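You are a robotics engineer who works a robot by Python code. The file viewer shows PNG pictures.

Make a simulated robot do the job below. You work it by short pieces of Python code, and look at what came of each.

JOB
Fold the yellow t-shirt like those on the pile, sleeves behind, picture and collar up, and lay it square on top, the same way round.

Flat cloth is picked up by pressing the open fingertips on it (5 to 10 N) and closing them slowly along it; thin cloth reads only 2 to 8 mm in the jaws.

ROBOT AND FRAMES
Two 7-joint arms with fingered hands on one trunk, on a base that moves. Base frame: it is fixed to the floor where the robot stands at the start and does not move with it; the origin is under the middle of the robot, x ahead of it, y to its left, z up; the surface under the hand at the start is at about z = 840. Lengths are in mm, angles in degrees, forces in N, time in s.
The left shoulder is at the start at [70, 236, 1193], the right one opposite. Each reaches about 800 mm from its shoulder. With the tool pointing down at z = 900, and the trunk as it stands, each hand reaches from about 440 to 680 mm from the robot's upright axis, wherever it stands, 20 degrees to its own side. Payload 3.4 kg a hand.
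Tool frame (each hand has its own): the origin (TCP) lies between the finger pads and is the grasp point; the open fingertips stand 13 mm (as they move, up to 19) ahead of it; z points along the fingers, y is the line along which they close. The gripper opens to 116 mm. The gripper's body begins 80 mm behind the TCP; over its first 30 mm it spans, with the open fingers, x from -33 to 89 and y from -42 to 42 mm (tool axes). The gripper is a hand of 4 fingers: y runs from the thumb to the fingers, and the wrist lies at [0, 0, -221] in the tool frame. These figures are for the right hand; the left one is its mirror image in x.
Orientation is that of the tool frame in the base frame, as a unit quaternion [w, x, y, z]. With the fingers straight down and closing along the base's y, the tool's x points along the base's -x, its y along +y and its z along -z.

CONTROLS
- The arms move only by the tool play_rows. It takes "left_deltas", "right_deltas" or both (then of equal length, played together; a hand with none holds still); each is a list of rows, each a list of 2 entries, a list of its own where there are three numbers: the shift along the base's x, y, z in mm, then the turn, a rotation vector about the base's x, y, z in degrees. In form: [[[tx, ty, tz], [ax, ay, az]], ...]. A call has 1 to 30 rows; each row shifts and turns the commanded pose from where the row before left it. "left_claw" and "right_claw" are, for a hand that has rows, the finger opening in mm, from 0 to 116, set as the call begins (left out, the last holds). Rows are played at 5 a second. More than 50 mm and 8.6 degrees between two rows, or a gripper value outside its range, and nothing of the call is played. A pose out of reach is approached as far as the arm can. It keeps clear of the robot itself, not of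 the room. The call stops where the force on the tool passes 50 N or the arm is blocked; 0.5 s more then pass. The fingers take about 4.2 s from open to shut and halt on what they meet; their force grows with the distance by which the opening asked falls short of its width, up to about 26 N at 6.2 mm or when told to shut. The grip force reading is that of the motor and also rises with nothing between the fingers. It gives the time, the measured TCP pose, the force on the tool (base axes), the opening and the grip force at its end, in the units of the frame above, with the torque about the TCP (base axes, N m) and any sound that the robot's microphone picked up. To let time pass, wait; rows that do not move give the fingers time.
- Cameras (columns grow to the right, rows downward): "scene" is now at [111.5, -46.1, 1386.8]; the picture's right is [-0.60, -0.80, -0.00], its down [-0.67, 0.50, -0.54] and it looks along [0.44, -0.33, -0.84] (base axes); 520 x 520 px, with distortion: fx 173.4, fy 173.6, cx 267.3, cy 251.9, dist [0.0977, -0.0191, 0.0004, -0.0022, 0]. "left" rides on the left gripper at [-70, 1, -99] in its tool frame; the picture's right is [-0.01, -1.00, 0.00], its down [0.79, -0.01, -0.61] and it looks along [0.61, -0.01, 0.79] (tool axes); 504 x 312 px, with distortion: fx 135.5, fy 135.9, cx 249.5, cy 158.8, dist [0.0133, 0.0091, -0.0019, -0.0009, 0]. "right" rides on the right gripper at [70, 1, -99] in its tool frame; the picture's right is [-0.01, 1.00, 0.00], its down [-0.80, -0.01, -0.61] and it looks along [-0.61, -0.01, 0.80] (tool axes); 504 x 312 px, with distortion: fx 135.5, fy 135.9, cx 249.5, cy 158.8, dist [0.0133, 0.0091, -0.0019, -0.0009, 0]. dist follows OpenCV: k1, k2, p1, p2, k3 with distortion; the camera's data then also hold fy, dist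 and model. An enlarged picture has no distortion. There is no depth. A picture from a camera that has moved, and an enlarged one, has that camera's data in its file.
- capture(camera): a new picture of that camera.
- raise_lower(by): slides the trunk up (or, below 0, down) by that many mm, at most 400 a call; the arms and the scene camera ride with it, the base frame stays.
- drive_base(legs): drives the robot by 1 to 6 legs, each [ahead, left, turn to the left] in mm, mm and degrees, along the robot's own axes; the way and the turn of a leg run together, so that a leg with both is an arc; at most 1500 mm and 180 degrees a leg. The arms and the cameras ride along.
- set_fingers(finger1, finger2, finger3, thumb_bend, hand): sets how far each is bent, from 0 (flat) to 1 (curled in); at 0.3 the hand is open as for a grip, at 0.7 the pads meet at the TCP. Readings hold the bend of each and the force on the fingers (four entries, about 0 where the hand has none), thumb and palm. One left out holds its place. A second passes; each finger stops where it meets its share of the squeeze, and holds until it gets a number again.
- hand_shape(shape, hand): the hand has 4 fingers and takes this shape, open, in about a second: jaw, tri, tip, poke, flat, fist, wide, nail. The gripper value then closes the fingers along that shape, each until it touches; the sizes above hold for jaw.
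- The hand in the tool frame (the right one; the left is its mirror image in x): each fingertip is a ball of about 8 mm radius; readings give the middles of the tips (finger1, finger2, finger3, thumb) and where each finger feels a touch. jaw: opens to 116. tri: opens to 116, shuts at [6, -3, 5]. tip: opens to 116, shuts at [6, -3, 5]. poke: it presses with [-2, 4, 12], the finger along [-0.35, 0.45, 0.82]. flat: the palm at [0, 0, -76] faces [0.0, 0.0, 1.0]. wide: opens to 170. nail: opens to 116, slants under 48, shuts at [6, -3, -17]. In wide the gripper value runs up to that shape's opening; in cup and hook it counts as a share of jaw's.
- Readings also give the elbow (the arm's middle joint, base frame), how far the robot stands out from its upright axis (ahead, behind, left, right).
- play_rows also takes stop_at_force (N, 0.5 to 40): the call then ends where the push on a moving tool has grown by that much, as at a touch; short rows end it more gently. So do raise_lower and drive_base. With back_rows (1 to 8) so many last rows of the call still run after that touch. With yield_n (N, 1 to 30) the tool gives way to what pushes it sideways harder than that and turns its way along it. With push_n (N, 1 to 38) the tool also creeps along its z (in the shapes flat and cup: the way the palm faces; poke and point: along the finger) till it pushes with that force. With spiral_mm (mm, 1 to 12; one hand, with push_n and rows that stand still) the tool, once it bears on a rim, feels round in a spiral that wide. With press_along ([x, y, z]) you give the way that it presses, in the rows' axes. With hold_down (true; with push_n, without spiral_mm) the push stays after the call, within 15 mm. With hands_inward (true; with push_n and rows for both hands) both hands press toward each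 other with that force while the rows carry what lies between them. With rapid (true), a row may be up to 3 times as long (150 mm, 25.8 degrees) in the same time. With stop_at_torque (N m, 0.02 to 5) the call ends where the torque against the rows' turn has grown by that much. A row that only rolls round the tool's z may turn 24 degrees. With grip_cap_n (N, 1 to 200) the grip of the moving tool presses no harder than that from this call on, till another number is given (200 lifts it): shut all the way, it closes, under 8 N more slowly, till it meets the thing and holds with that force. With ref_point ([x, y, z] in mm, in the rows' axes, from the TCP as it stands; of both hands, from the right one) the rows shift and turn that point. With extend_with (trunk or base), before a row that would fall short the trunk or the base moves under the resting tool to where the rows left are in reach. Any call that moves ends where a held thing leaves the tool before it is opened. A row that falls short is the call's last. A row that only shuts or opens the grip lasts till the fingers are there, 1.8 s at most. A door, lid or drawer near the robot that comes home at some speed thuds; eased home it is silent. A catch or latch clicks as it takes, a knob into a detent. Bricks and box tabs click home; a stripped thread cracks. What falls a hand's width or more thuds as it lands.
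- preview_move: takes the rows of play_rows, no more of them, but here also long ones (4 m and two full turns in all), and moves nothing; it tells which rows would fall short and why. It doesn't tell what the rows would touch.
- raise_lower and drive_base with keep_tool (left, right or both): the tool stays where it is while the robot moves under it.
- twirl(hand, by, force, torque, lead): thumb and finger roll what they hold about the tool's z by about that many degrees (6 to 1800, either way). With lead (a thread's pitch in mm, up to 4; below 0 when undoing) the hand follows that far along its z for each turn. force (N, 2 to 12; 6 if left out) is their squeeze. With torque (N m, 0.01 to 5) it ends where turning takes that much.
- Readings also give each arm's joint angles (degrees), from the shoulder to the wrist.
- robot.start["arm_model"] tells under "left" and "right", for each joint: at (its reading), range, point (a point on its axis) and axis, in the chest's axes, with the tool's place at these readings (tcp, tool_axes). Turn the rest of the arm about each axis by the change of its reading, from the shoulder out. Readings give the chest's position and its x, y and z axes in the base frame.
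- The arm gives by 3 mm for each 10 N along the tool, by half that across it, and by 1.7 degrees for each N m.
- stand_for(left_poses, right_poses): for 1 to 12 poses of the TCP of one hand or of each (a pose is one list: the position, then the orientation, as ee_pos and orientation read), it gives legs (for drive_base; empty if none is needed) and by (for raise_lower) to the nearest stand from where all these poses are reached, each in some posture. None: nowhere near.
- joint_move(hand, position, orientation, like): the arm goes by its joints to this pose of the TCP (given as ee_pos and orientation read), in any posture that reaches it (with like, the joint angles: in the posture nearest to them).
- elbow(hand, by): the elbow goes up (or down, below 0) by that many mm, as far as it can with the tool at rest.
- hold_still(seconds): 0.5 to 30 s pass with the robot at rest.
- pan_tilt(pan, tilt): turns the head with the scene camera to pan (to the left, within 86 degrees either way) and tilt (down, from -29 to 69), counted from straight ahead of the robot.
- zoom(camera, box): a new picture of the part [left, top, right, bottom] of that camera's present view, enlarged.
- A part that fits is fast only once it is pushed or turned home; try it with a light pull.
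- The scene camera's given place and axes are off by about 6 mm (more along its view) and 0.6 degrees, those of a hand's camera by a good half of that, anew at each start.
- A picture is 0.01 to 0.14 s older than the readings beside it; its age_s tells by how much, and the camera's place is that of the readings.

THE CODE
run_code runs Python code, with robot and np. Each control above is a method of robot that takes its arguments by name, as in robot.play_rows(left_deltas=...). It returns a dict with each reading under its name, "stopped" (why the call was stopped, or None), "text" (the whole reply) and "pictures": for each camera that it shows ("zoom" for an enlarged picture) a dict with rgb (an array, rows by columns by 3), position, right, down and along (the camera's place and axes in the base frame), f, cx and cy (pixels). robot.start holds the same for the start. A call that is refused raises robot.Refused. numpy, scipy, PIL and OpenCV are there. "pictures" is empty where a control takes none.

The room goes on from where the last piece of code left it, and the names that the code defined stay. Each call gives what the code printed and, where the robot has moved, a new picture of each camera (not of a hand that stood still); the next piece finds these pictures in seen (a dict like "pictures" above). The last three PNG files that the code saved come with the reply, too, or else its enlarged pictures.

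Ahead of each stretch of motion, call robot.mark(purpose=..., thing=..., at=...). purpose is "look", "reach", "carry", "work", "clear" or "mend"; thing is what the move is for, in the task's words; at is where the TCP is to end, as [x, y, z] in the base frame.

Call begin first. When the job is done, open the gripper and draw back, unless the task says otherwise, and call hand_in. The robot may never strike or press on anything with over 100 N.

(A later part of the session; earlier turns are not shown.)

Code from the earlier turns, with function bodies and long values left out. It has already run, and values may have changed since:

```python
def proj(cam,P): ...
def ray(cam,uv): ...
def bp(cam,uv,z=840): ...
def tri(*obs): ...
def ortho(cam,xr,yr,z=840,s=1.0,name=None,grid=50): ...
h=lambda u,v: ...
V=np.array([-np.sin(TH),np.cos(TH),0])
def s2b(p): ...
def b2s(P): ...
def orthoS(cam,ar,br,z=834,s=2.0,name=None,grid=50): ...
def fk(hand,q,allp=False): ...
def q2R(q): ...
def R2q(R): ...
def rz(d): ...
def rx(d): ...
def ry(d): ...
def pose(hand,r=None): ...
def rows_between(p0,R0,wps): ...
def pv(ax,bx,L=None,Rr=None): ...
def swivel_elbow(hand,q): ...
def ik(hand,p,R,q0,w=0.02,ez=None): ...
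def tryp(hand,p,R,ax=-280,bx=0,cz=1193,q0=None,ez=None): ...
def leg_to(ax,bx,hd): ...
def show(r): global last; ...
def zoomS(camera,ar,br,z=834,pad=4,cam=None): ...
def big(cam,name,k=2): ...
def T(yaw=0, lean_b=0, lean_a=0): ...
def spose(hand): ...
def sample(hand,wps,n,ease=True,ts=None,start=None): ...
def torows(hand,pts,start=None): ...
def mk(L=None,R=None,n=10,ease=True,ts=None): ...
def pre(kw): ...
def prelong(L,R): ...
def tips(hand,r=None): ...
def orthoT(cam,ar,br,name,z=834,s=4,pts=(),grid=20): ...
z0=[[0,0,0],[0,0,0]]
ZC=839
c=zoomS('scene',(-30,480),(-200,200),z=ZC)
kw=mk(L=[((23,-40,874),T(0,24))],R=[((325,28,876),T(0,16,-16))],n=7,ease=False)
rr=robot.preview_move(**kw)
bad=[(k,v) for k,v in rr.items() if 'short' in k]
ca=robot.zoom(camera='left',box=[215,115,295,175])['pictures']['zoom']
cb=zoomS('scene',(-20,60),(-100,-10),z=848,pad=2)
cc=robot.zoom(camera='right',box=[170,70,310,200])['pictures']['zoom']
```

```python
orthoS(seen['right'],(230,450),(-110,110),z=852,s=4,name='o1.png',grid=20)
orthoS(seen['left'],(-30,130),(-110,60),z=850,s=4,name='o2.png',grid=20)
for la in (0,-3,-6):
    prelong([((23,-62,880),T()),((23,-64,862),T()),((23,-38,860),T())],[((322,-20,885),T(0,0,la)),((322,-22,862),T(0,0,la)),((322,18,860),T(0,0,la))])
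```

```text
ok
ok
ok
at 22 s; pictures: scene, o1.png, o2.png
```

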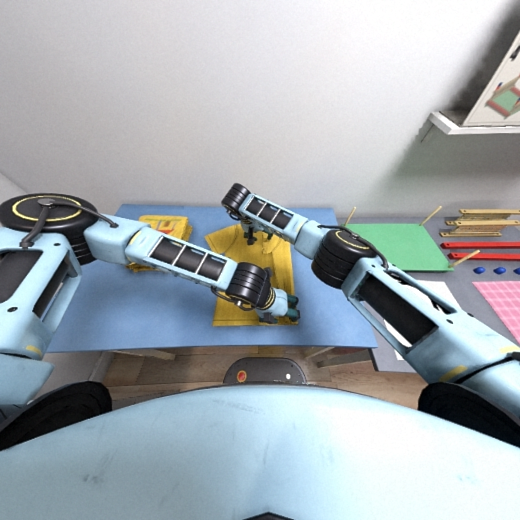

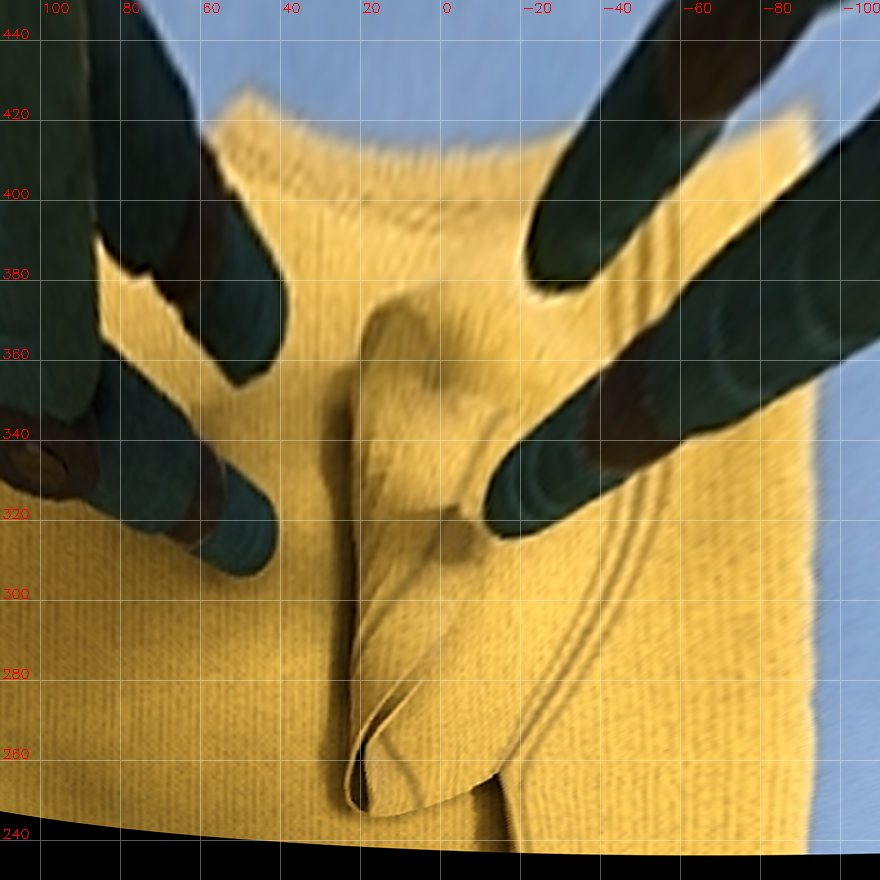

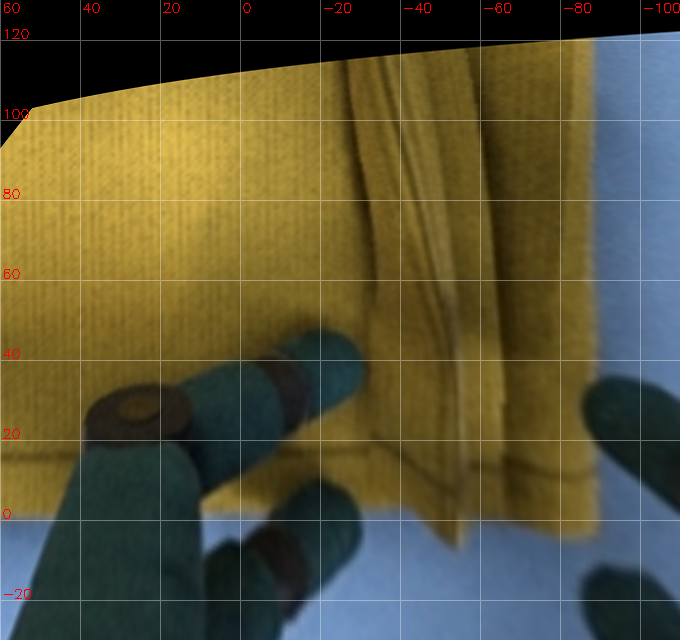

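```python
robot.mark(purpose='work',thing='smooth the folded right side of the yellow t-shirt',at=s2b([325,20,860]).round().tolist())
kw=mk(L=[((29,-50,888),T(0,12)),((35,-63,878),T())],R=[((325,5,892),T(0,8,-8)),((325,-20,880),T(0,0,-1))],n=6,ts=[.5,1])
r=robot.play_rows(**kw,left_claw=12,right_claw=20); show(r)
kw=mk(L=[((35,-63,865),T())],R=[((325,-20,866),T(0,0,-1))],n=2,ease=False)
r=robot.play_rows(**kw); show(r)
r=robot.play_rows(left_deltas=[z0]*2,right_deltas=[z0]*2,push_n=3); show(r)
big(robot.zoom(camera='left',box=[170,70,330,190])['pictures']['zoom'],'o2.png')
big(robot.zoom(camera='right',box=[150,40,350,200])['pictures']['zoom'],'o3.png')
```

```text
t 23.4 stopped None
  left [ 35.2 -63.5 878.4] z [ 0.  0. -1.] x [-1.  0. -0.] F [0.4, 0.0, -0.6] w 11.3 gf 0.1 ff [0.0, 0.0, 0.1, 0.0, 0.0, 0.0] q [92.0, 1.0, -108.0, 107.0, -94.0, 73.0, 17.0] el [  90.  220. 1193.]
  right [325.  -20.6 880.2] z [ 0.02  0.   -1.  ] x [-1.    0.01 -0.02] F [0.6, 0.1, -0.2] w 20.3 gf 0.1 ff [0.1, 0.0, 0.0, 0.0, 0.0, 0.2] q [68.0, 0.0, -62.0, 48.0, -125.0, 92.0, 131.0] el [  72. -202. 1101.]
  base [-254.9    6.9    0. ] -0.2 chest z 1192.9
t 25.0 stopped None
  left [ 35.3 -62.7 864.8] z [ 0.  0. -1.] x [-1.  0. -0.] F [0.1, 0.4, 0.0] w 11.4 gf 0.2 ff [0.1, 0.0, 0.0, 0.0, 0.0, 0.0] q [90.0, 0.0, -109.0, 106.0, -95.0, 72.0, 17.0] el [  89.  219. 1186.]
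  right [325.5 -19.8 866.6] z [ 0.02 -0.   -1.  ] x [-1.    0.   -0.02] F [0.8, -0.3, 0.0] w 20.3 gf 0.0 ff [0.0, 0.0, 0.1, 0.1, 0.1, 0.0] q [67.0, -1.0, -63.0, 45.0, -126.0, 91.0, 130.0] el [  71. -196. 1099.]
  base [-254.9    6.9    0. ] -0.2 chest z 1192.9
t 26.0 stopped None
  left [ 35.2 -61.9 863.5] z [ 0.  0. -1.] x [-1.  0. -0.] F [0.3, 0.5, 0.3] w 11.4 gf 0.0 ff [0.0, 0.0, 0.1, 0.0, 0.0, 0.1] q [90.0, 0.0, -109.0, 107.0, -96.0, 72.0, 17.0] el [  89.  220. 1185.]
  right [325.4 -19.6 864.4] z [ 0.02 -0.   -1.  ] x [-1.    0.   -0.02] F [0.5, -0.5, 0.4] w 20.3 gf 0.2 ff [0.1, 0.1, 0.0, 0.1, 0.1, 0.0] q [67.0, -1.0, -63.0, 45.0, -126.0, 90.0, 130.0] el [  70. -195. 1099.]
  base [-254.9    6.9    0. ] -0.2 chest z 1192.9
at 26 s; pictures: scene, right, left, o2.png, o3.png
```

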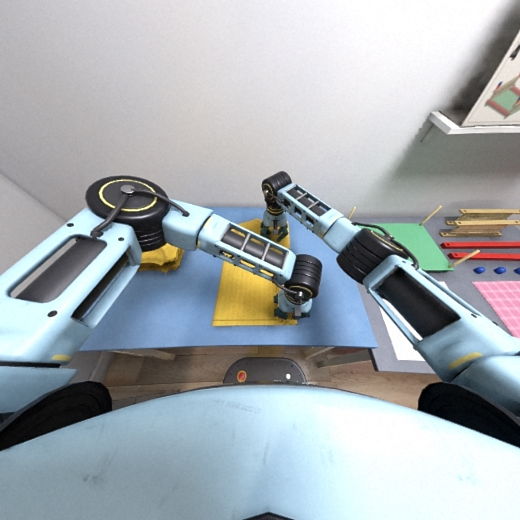

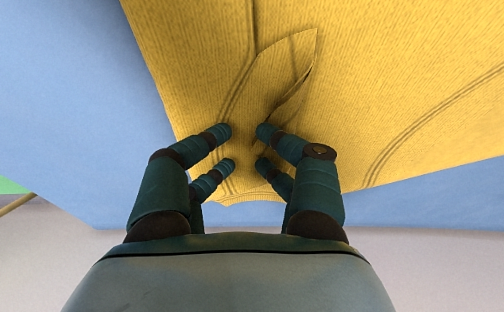

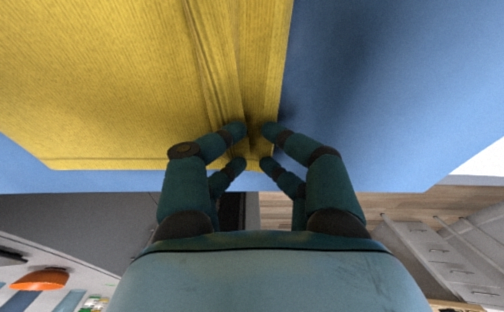

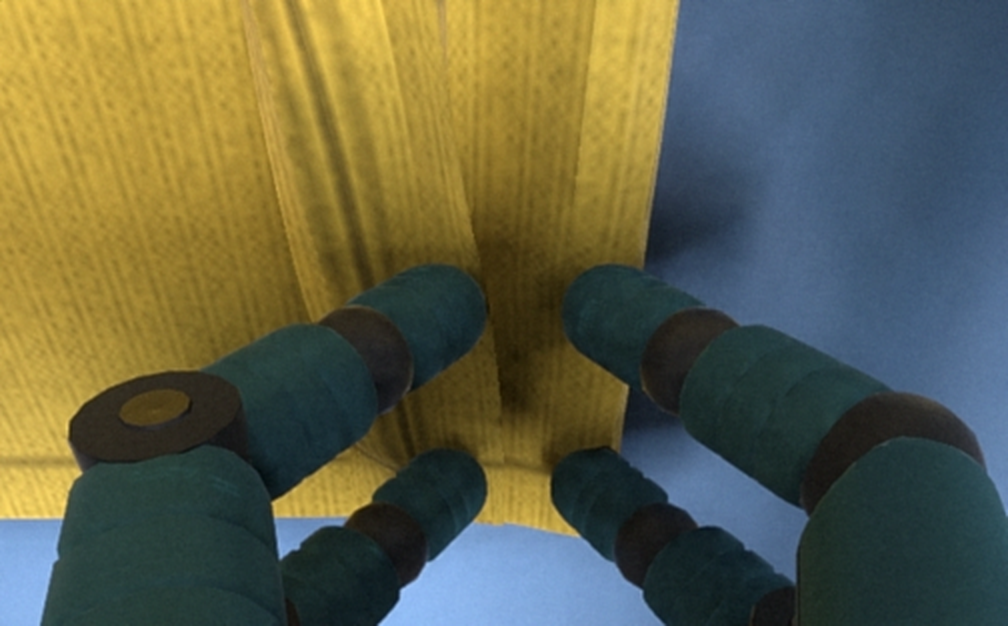

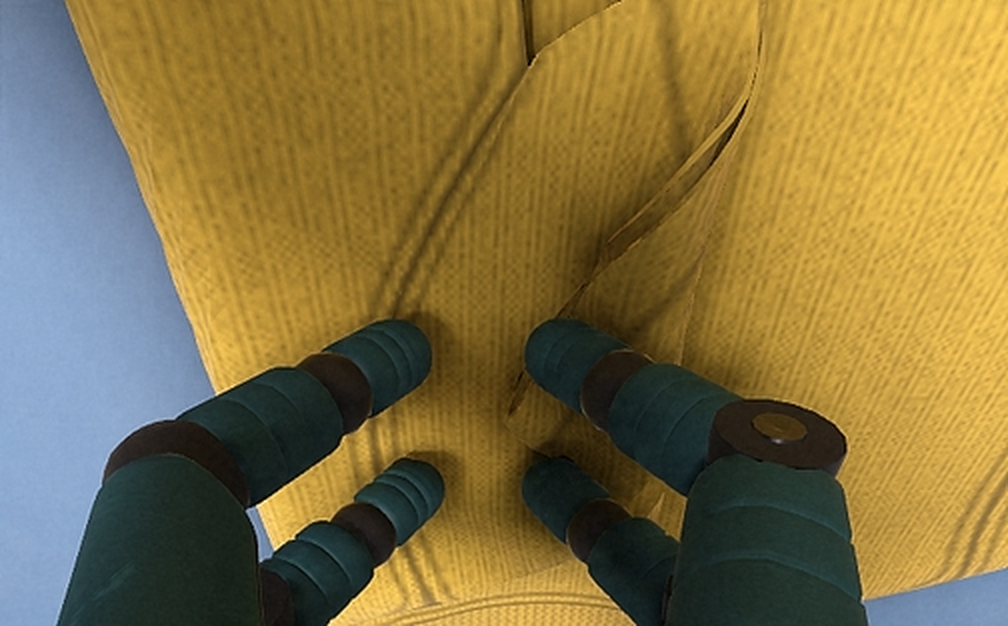

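```python
r=robot.play_rows(left_deltas=[[[0,0,-2.5],[0,0,0]]]*2+[z0],right_deltas=[[[0,0,-2.8],[0,0,0]]]*2+[z0],push_n=3); show(r)
```

```text
t 27.0 stopped None
  left [ 34.2 -62.2 859.1] z [ 0.  0. -1.] x [-1.  0. -0.] F [0.2, 0.4, 2.2] w 11.4 gf 0.0 ff [0.1, 0.0, 0.0, 0.0, 0.0, 0.1] q [90.0, 0.0, -110.0, 106.0, -96.0, 71.0, 17.0] el [  89.  219. 1182.]
  right [325.5 -19.2 858.5] z [ 0.02 -0.   -1.  ] x [-1.    0.   -0.02] F [0.0, 0.7, 5.1] w 20.4 gf 0.1 ff [0.1, 0.0, 0.0, 0.0, 0.1, 0.0] q [67.0, -2.0, -64.0, 43.0, -126.0, 89.0, 129.0] el [  70. -193. 1098.]
  base [-254.9    6.9    0. ] -0.2 chest z 1193.0
at 27 s; pictures: scene, right, left
```

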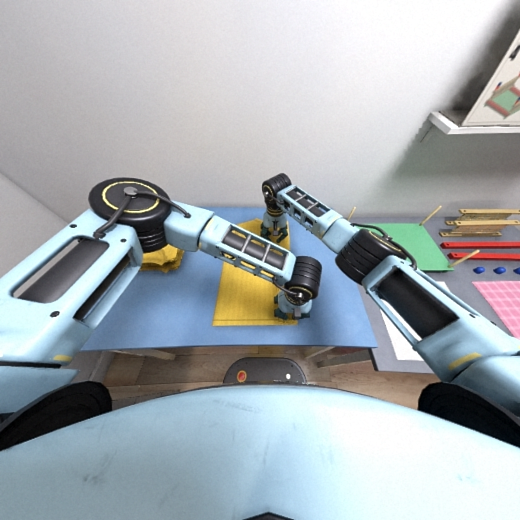

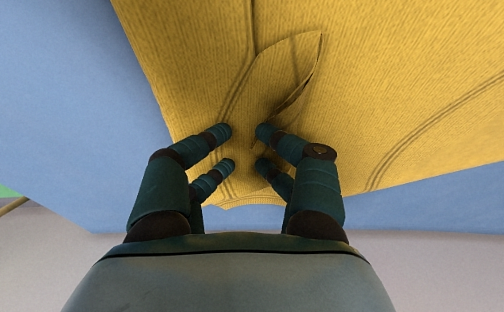

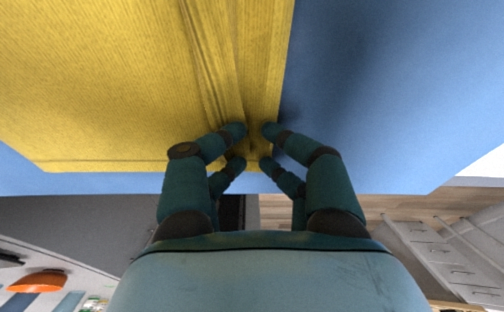

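```python
st=[(V*2.7).round(2).tolist(),[0,0,0]]
r=robot.play_rows(left_deltas=[st]*8+[z0]*5,right_deltas=[st]*13,left_claw=56,right_claw=92,push_n=3); show(r)
big(zoomS('scene',(-30,480),(-200,200),z=850),'o1.png')
big(robot.zoom(camera='left',box=[120,0,380,200])['pictures']['zoom'],'o2.png')
big(robot.zoom(camera='right',box=[100,0,400,220])['pictures']['zoom'],'o3.png')
```

```text
t 30.1 stopped None
  left [ 35.  -40.8 856.3] z [ 0.    0.01 -1.  ] x [-1.  0. -0.] F [0.2, -0.3, 3.2] w 56.8 gf 0.1 ff [0.0, 0.0, 0.0, 0.0, 0.0, 0.0] q [90.0, 4.0, -111.0, 110.0, -97.0, 71.0, 17.0] el [  90.  237. 1185.]
  right [326.   15.4 857.2] z [ 0.02 -0.01 -1.  ] x [-1.   -0.   -0.02] F [-0.7, -1.1, 3.2] w 20.3 gf 0.6 ff [0.1, 0.1, 0.0, 0.1, 0.1, 0.0] q [70.0, -11.0, -64.0, 30.0, -126.0, 86.0, 128.0] el [  65. -148. 1114.]
  base [-254.9    6.9    0. ] -0.2 chest z 1192.9
at 31 s; pictures: scene, right, left, o1.png, o2.png, o3.png
```

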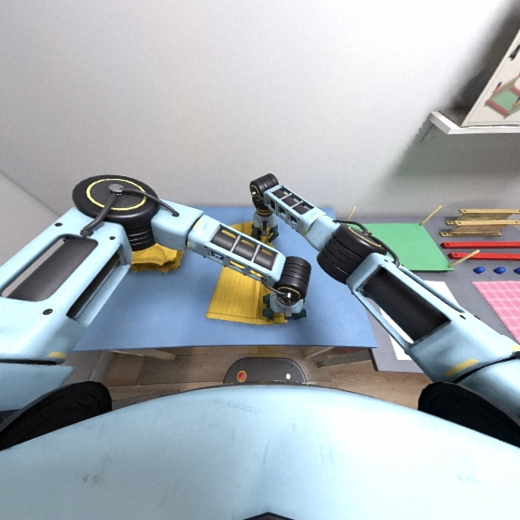

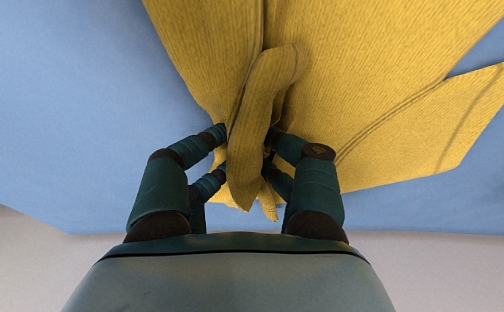

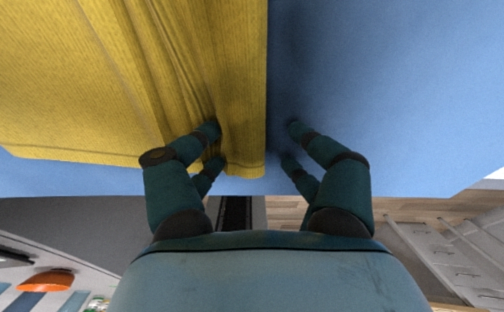

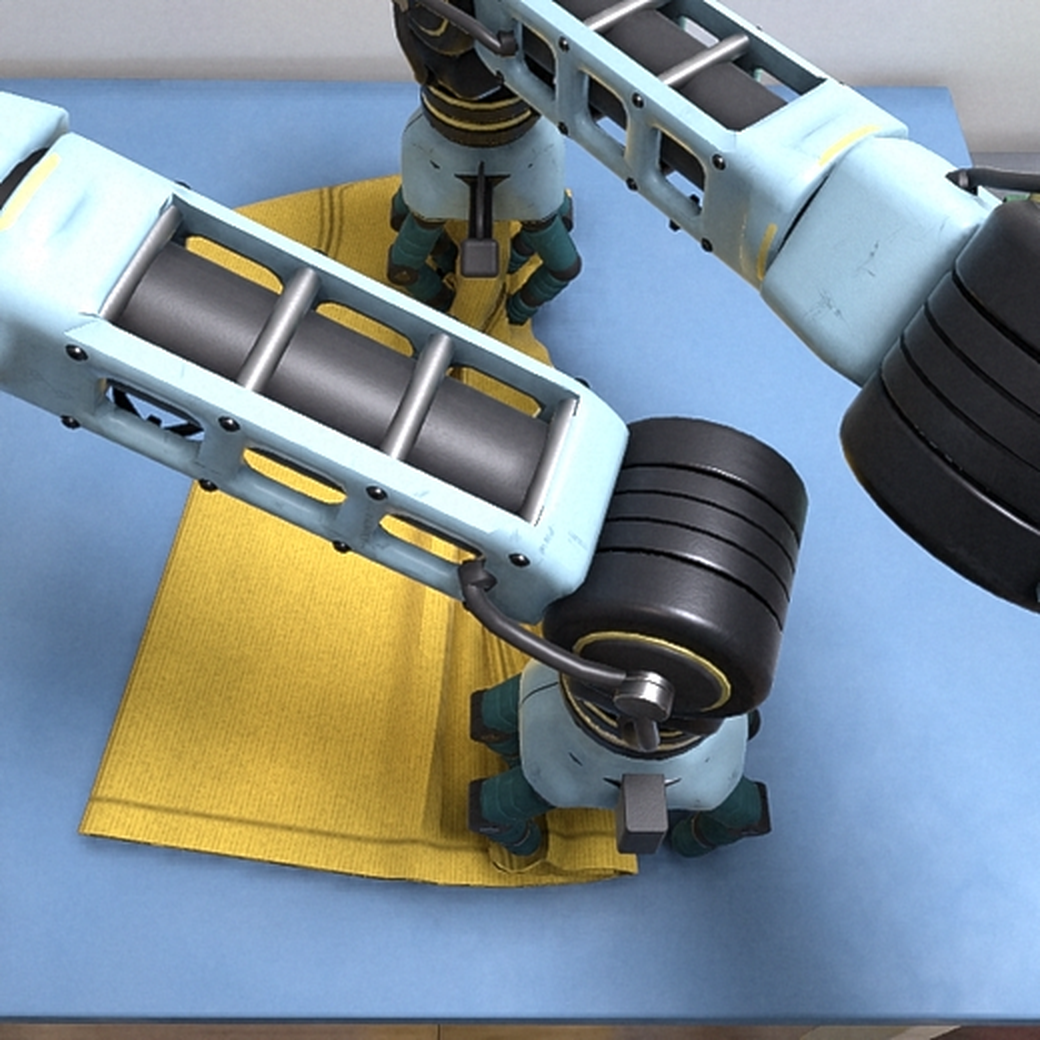

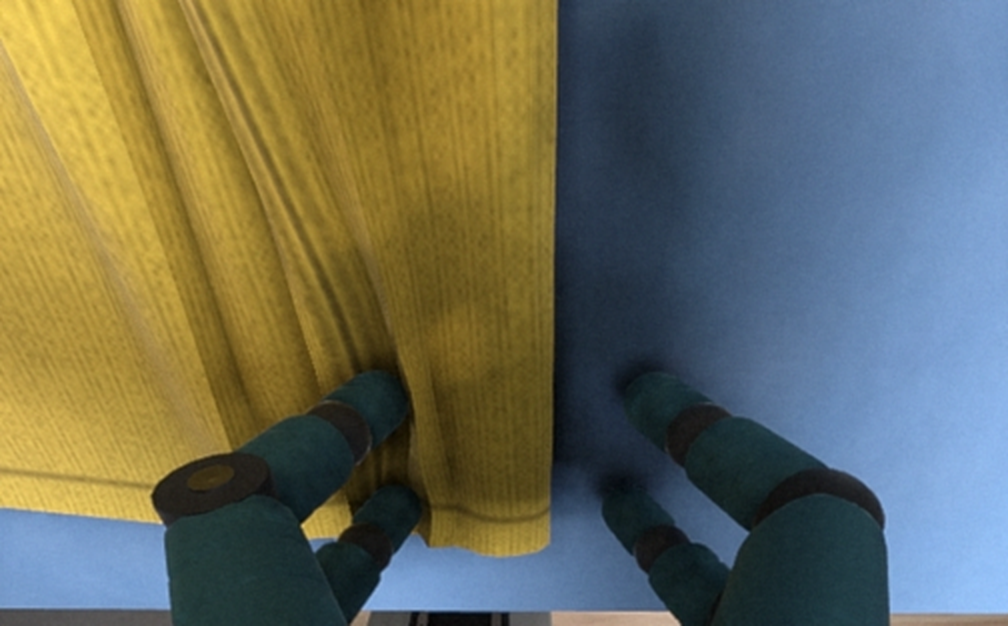

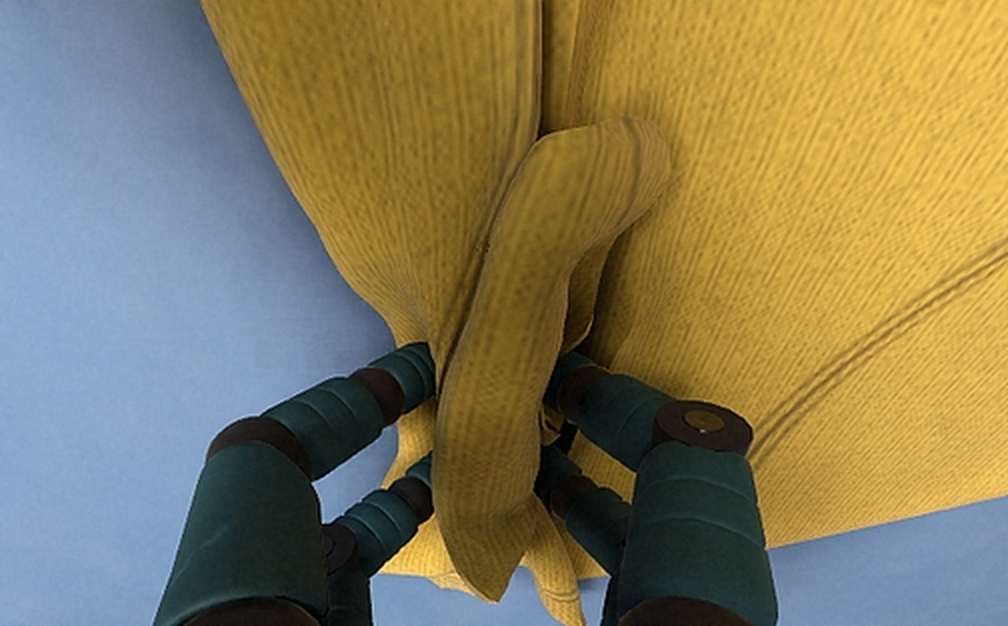

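```python
print(r['text'])
c=zoomS('scene',(-30,480),(-200,300),z=ZC)
orthoS(c,(-40,480),(-200,300),z=ZC+3,s=2,name='o1.png')
orthoS(seen['right'],(150,500),(-200,300),z=ZC+3,s=2,name='o2.png')
big(robot.zoom(camera='right',box=[190,100,320,230])['pictures']['zoom'],'o3.png')
```

```text
clock: 30.1
left_ee_pos: [310.7, -286.5, 856.3]
left_orientation: [0.002, 0.168, 0.986, 0.004]
left_force: [0.2, -0.3, 3.2]
left_moment: [0.02, -0.01, 0.0]
left_grip_width: 56.8
left_gripper_force: 0.1
left_shape: jaw
left_bend: [0.51, 0.5, 0.51, 0.5]
left_finger forces: [0.0, 0.0, 0.0, 0.0, 0.0, 0.0]
left_fingertips: [[-18.8, 36.4, 5.0], [19.2, 36.8, 5.0], [19.1, -36.1, 5.1], [-19.5, -37.7, 5.2]]
left_joint angles: [90.4, 4.0, -111.0, 110.2, -97.3, 70.8, 17.4]
left_elbow: [454.0, -42.0, 1185.0]
right_ee_pos: [604.1, -328.6, 857.2]
right_orientation: [0.008, 0.165, 0.986, -0.004]
right_force: [-0.7, -1.1, 3.2]
right_moment: [0.02, 0.02, 0.0]
right_grip_width: 20.3
right_gripper_force: 0.6
right_shape: jaw
right_bend: [0.64, 0.63, 0.66, 0.62]
right_finger forces: [0.1, 0.1, 0.0, 0.1, 0.1, 0.0]
right_fingertips: [[19.3, 16.4, 3.8], [-18.7, 18.1, 3.9], [-18.8, -12.6, 3.6], [19.1, -18.4, 4.1]]
right_joint angles: [69.9, -11.3, -64.2, 30.0, -126.1, 85.9, 127.5]
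right_elbow: [304.0, -398.0, 1114.0]
left joints allow a turn about the tool's z of: [190.0, -160.0]
right joints allow a turn about the tool's z of: [40.0, -300.0]
trunk travel left (down, up): [-700.0, 240.0]
robot x, y, heading: [52.4, -146.6, -19.3]
stands out: [630.0, 260.0, 300.0, 300.0]
chest position: [55.7, -144.8, 1192.9]
chest axes: [[0.9438, -0.3305, -0.0024], [0.3305, 0.9438, 0.0002], [0.0022, -0.001, 1.0]]
head pan, tilt: [0.0, 55.0]
at 31 s; pictures: o1.png, o2.png, o3.png
```

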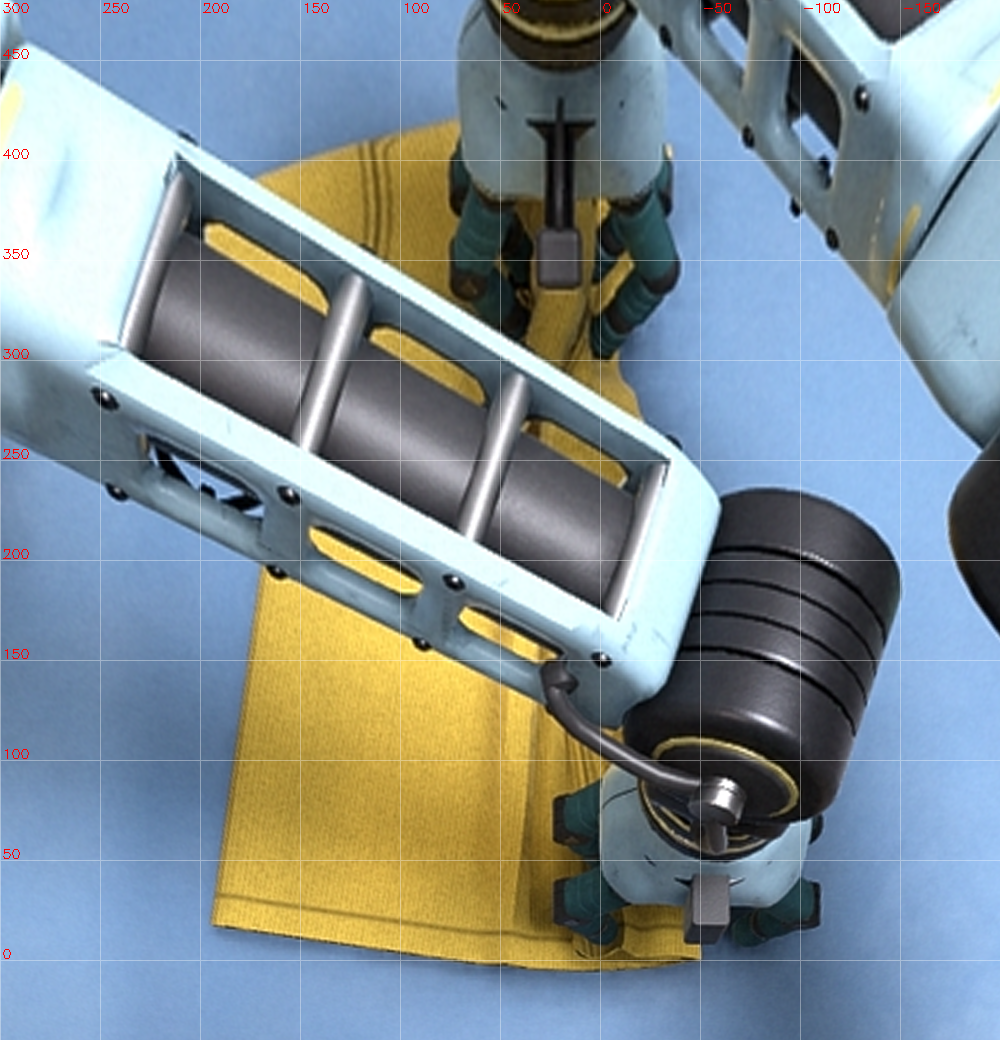

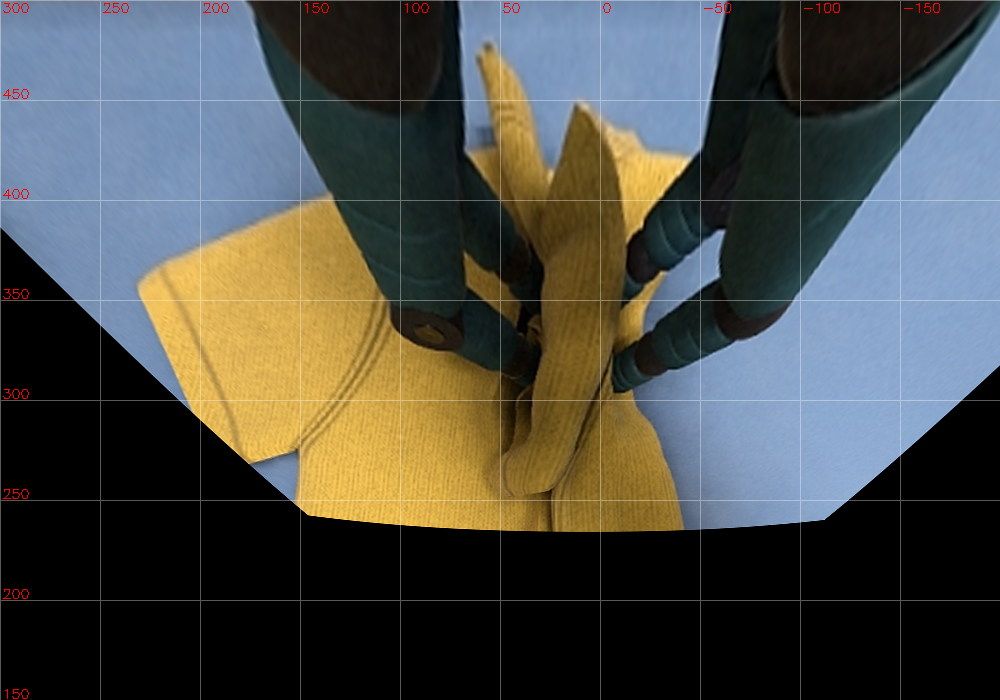

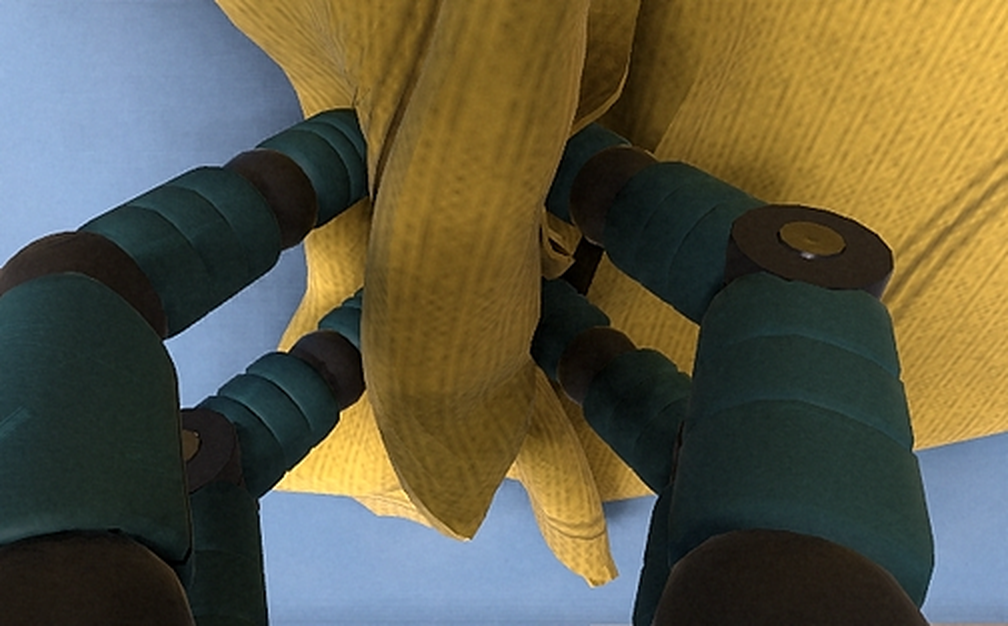

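```python
robot.mark(purpose='mend',thing='bunched cloth of the yellow t-shirt',at=s2b([326,10,857]).round().tolist())
r=robot.play_rows(right_deltas=[[(V*-1).round(2).tolist(),[0,0,0]]]*6,right_claw=56); show(r); print(r['right_fingertips'])
big(robot.zoom(camera='right',box=[100,0,400,230])['pictures']['zoom'],'o3.png')
```

```text
t 33.5 stopped None
  left [ 35.  -40.5 856.4] z [ 0.    0.01 -1.  ] x [-1.  0. -0.] F [0.2, 0.4, 3.2] w 56.6 gf 0.1 ff [0.0, 0.0, 0.1, 0.0, 0.0, 0.0] q [90.0, 4.0, -111.0, 110.0, -97.0, 71.0, 17.0] el [  90.  237. 1185.]
  right [325.6  10.1 856.8] z [ 0.02 -0.01 -1.  ] x [-1.    0.   -0.02] F [0.1, 0.8, 3.0] w 20.2 gf 1.0 ff [0.1, 0.0, 0.0, 0.0, 0.0, 0.0] q [69.0, -9.0, -64.0, 33.0, -126.0, 87.0, 128.0] el [  67. -157. 1110.]
  base [-254.9    6.9    0. ] -0.2 chest z 1192.9
[[18.9, 14.8, 2.9], [-18.7, 13.0, 3.8], [-19.4, -16.3, 3.6], [19.0, -17.9, 3.8]]
at 34 s; pictures: scene, right, o3.png
```

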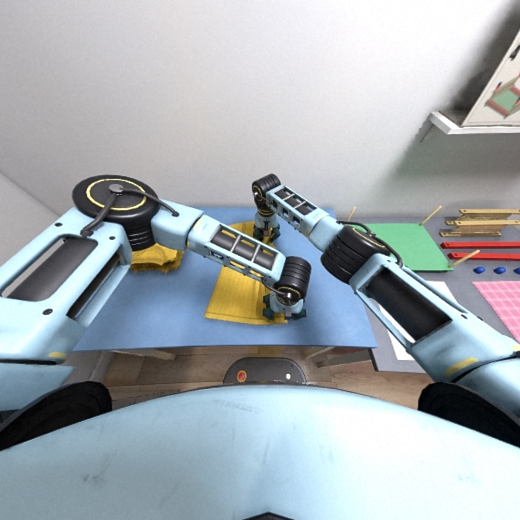

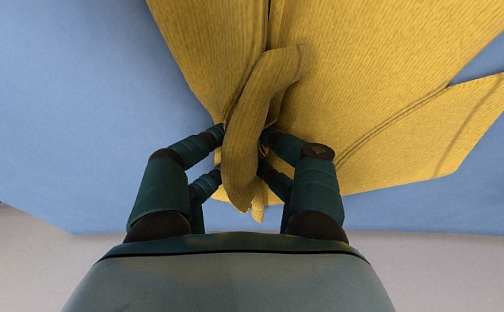

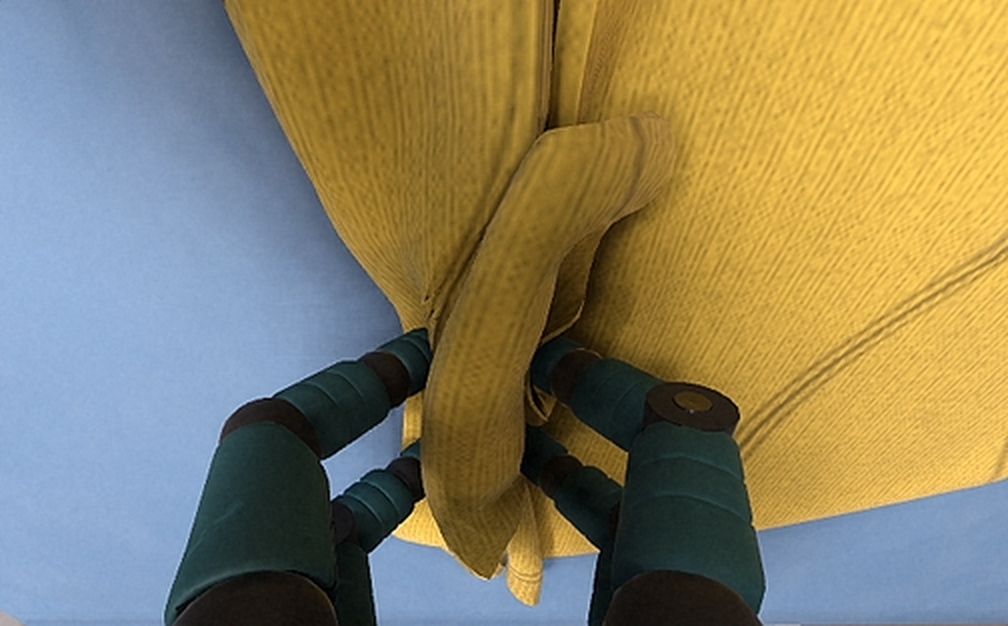

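```python
r=robot.play_rows(right_deltas=[[[0,0,4],[0,0,0]]]*2+[z0]*4,right_claw=60); show(r); print(r['right_fingertips']); print(r['text'][:1500])
big(robot.zoom(camera='right',box=[100,0,400,230])['pictures']['zoom'],'o3.png')
```

```text
t 35.1 stopped None
  left [ 35.  -40.6 856.3] z [ 0.    0.01 -1.  ] x [-1.  0. -0.] F [-0.2, 0.3, 3.4] w 56.6 gf 0.1 ff [0.0, 0.0, 0.0, 0.1, 0.1, 0.1] q [90.0, 4.0, -111.0, 110.0, -97.0, 71.0, 17.0] el [  90.  237. 1185.]
  right [325.9   9.7 864.4] z [ 0.02 -0.   -1.  ] x [-1.    0.   -0.02] F [0.1, 0.2, 0.2] w 59.3 gf 0.0 ff [0.1, 0.1, 0.0, 0.0, 0.0, 0.1] q [70.0, -8.0, -64.0, 35.0, -126.0, 88.0, 129.0] el [  68. -161. 1111.]
  base [-254.9    6.9    0. ] -0.2 chest z 1192.9
[[18.4, 37.3, 4.5], [-19.6, 37.3, 4.8], [-19.3, -38.6, 4.6], [18.6, -38.0, 5.1]]
clock: 35.1
left_ee_pos: [310.8, -286.3, 856.3]
left_orientation: [0.002, 0.168, 0.986, 0.005]
left_force: [-0.2, 0.3, 3.4]
left_mean force: [0.05, 0.53, 3.23]
left_moment: [0.06, -0.04, 0.0]
left_grip_width: 56.6
left_gripper_force: 0.1
left_shape: jaw
left_bend: [0.51, 0.51, 0.51, 0.5]
left_finger forces: [0.0, 0.0, 0.0, 0.1, 0.1, 0.1]
left_fingertips: [[-18.8, 36.4, 5.0], [19.0, 35.6, 5.6], [19.1, -36.1, 5.1], [-19.5, -37.7, 5.2]]
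left_joint angles: [90.4, 4.0, -111.0, 110.2, -97.2, 70.8, 17.4]
left_elbow: [454.0, -42.0, 1185.0]
right_ee_pos: [602.1, -334.0, 864.4]
right_orientation: [0.008, 0.166, 0.986, -0.003]
right_force: [0.1, 0.2, 0.2]
right_mean force: [0.09, 0.07, 0.03]
right_moment: [-0.02, 0.02, -0.03]
right_grip_width: 59.3
right_gripper_force: 0.0
right_shape: jaw
right_bend: [0.5, 0.5, 0.5, 0.5]
right_finger forces: [0.1, 0.1, 0.0, 0.0, 0.0, 0.1]
right_fingertips: [[18.4, 37.3, 4.5], [-19.6, 37.3, 4.8], [-19.3, -38.6, 4.6], [18.6, -38.0, 5.1]]
right_joint angles: [69.5, -8.5, -64.1, 34.9, -125.8, 87.9, 128.9]
right_elbow: [303.0, -411.0, 1111.0]
right joints allow a turn about the tool's z of: [40.0, -300.0]
trunk travel left (down, up): [-700.0, 240.0]
robot x, y, heading: [52.4, -146.6, -19.3]
stands out: [630.0, 260.0, 300.0, 300.0]
chest position: [56.2, -144.8, 1192.9]
chest axes: [[0.9438, -0.3305, -0.0029], [0.3305, 0.9438, 0.0], [0.0027, -0.001, 1.0]]
head pan, tilt: [0.0, 55.0]
at 35 s; pictures: scene, right, o3.png
```

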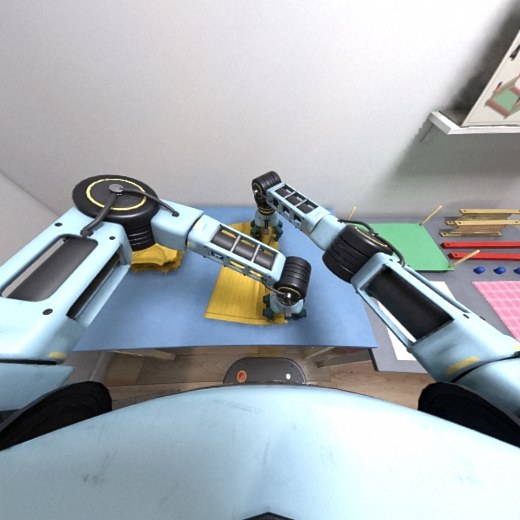

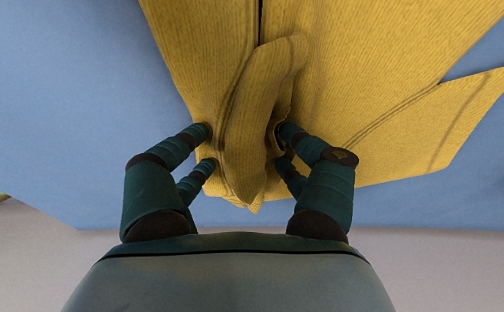

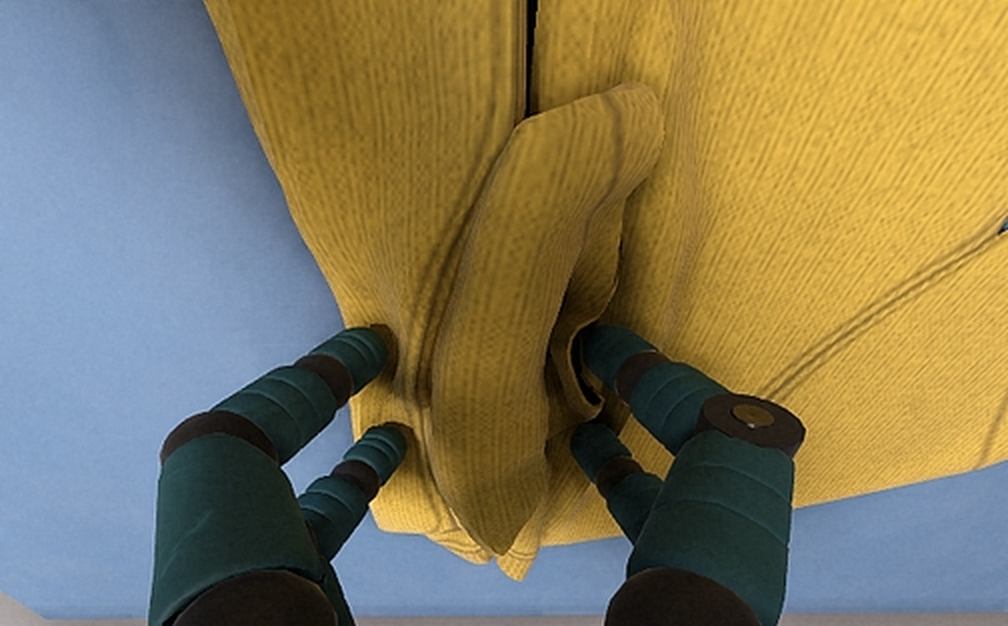

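```python
kw=mk(L=[((35,-42,880),T()),((30,-45,915),T())],R=[((325,5,890),T(0,0,-3)),((322,-20,925),T(0,0,-5))],n=5,ts=[.5,1])
r=robot.play_rows(**kw); show(r)
c=zoomS('scene',(-30,480),(-150,280),z=ZC)
orthoS(c,(-40,480),(-150,280),z=ZC+3,s=2,name='o1.png')
orthoS(seen['right'],(200,480),(-150,280),z=ZC+6,s=2.4,name='o2.png')
big(zoomS('scene',(230,450),(-70,110),z=850),'o3.png')
```

```text
t 36.6 stopped None
  left [ 30.  -45.4 913.7] z [-0.   -0.01 -1.  ] x [-1.   -0.01  0.  ] F [0.5, 0.7, -0.7] w 56.6 gf 0.0 ff [0.0, 0.0, 0.0, 0.0, 0.0, 0.0] q [95.0, 6.0, -104.0, 114.0, -91.0, 75.0, 18.0] el [  90.  245. 1211.]
  right [321.6 -20.7 924.9] z [ 0.09  0.01 -1.  ] x [-1.    0.   -0.09] F [0.5, 0.8, -0.1] w 59.3 gf 0.1 ff [0.0, 0.1, 0.1, 0.0, 0.0, 0.0] q [69.0, 5.0, -62.0, 60.0, -125.0, 96.0, 137.0] el [  75. -226. 1108.]
  base [-254.9    6.9    0. ] -0.2 chest z 1192.9
at 37 s; pictures: scene, right, left, o1.png, o2.png, o3.png
```

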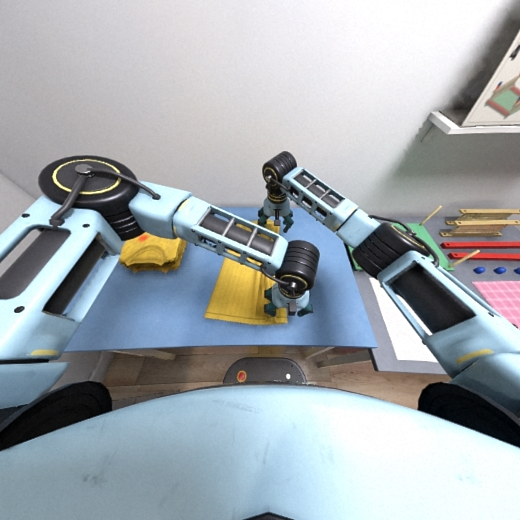

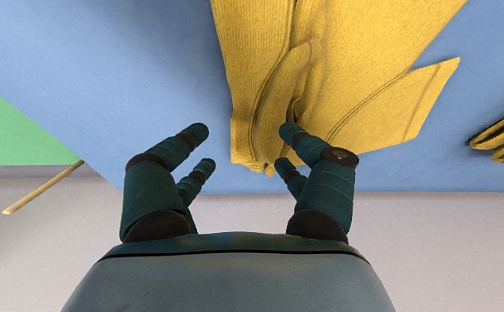

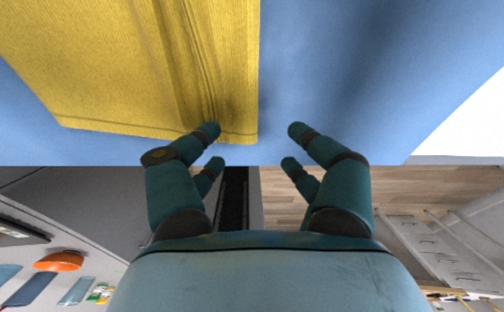

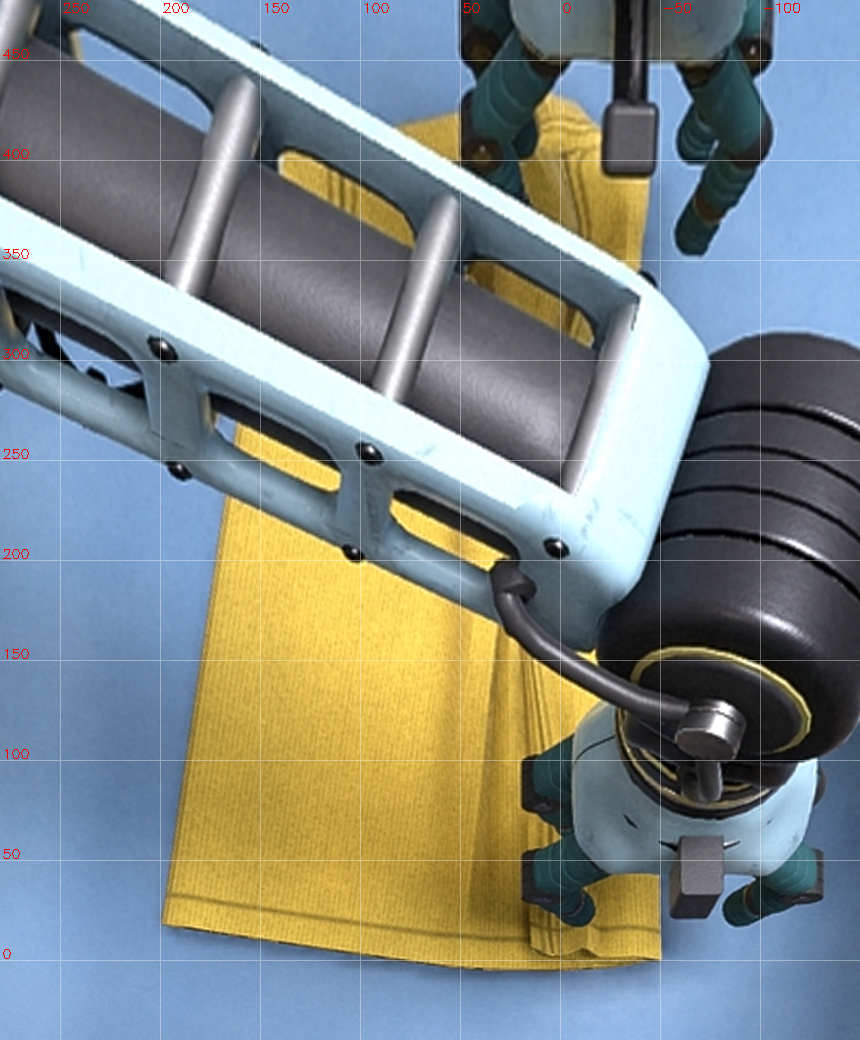

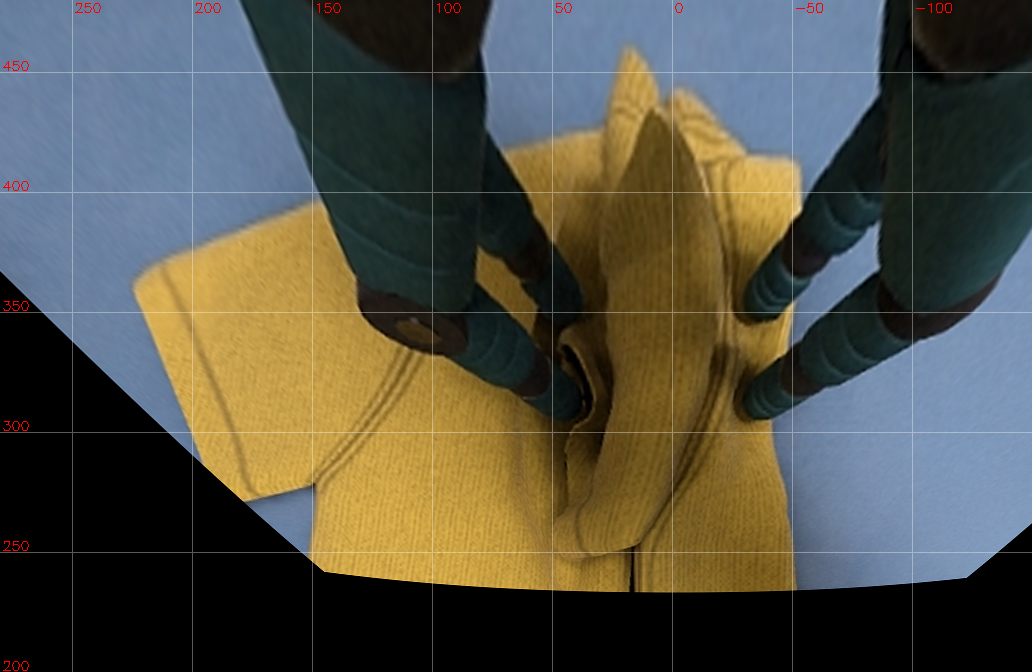

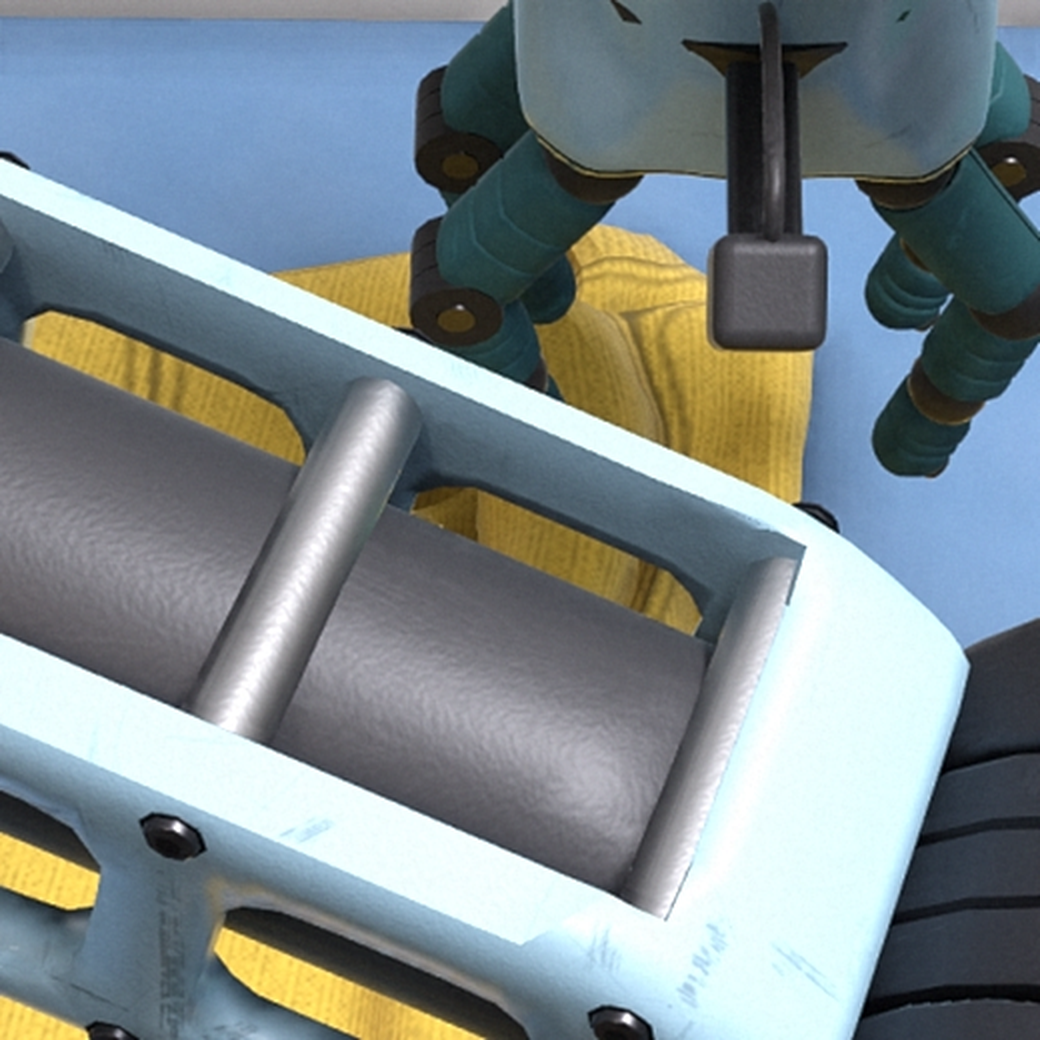

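```python
def cap(c): return robot.capture(camera=c)['pictures'][c]
c=robot.zoom(camera='right',box=[190,20,380,190])['pictures']['zoom']; big(c,'o1.png')
orthoS(cap('right'),(150,480),(-150,280),z=ZC+6,s=2.4,name='o2.png')
c2=robot.zoom(camera='left',box=[50,0,290,170])['pictures']['zoom']; big(c2,'o3.png')
```

```text
at 37 s; pictures: o1.png, o2.png, o3.png
```

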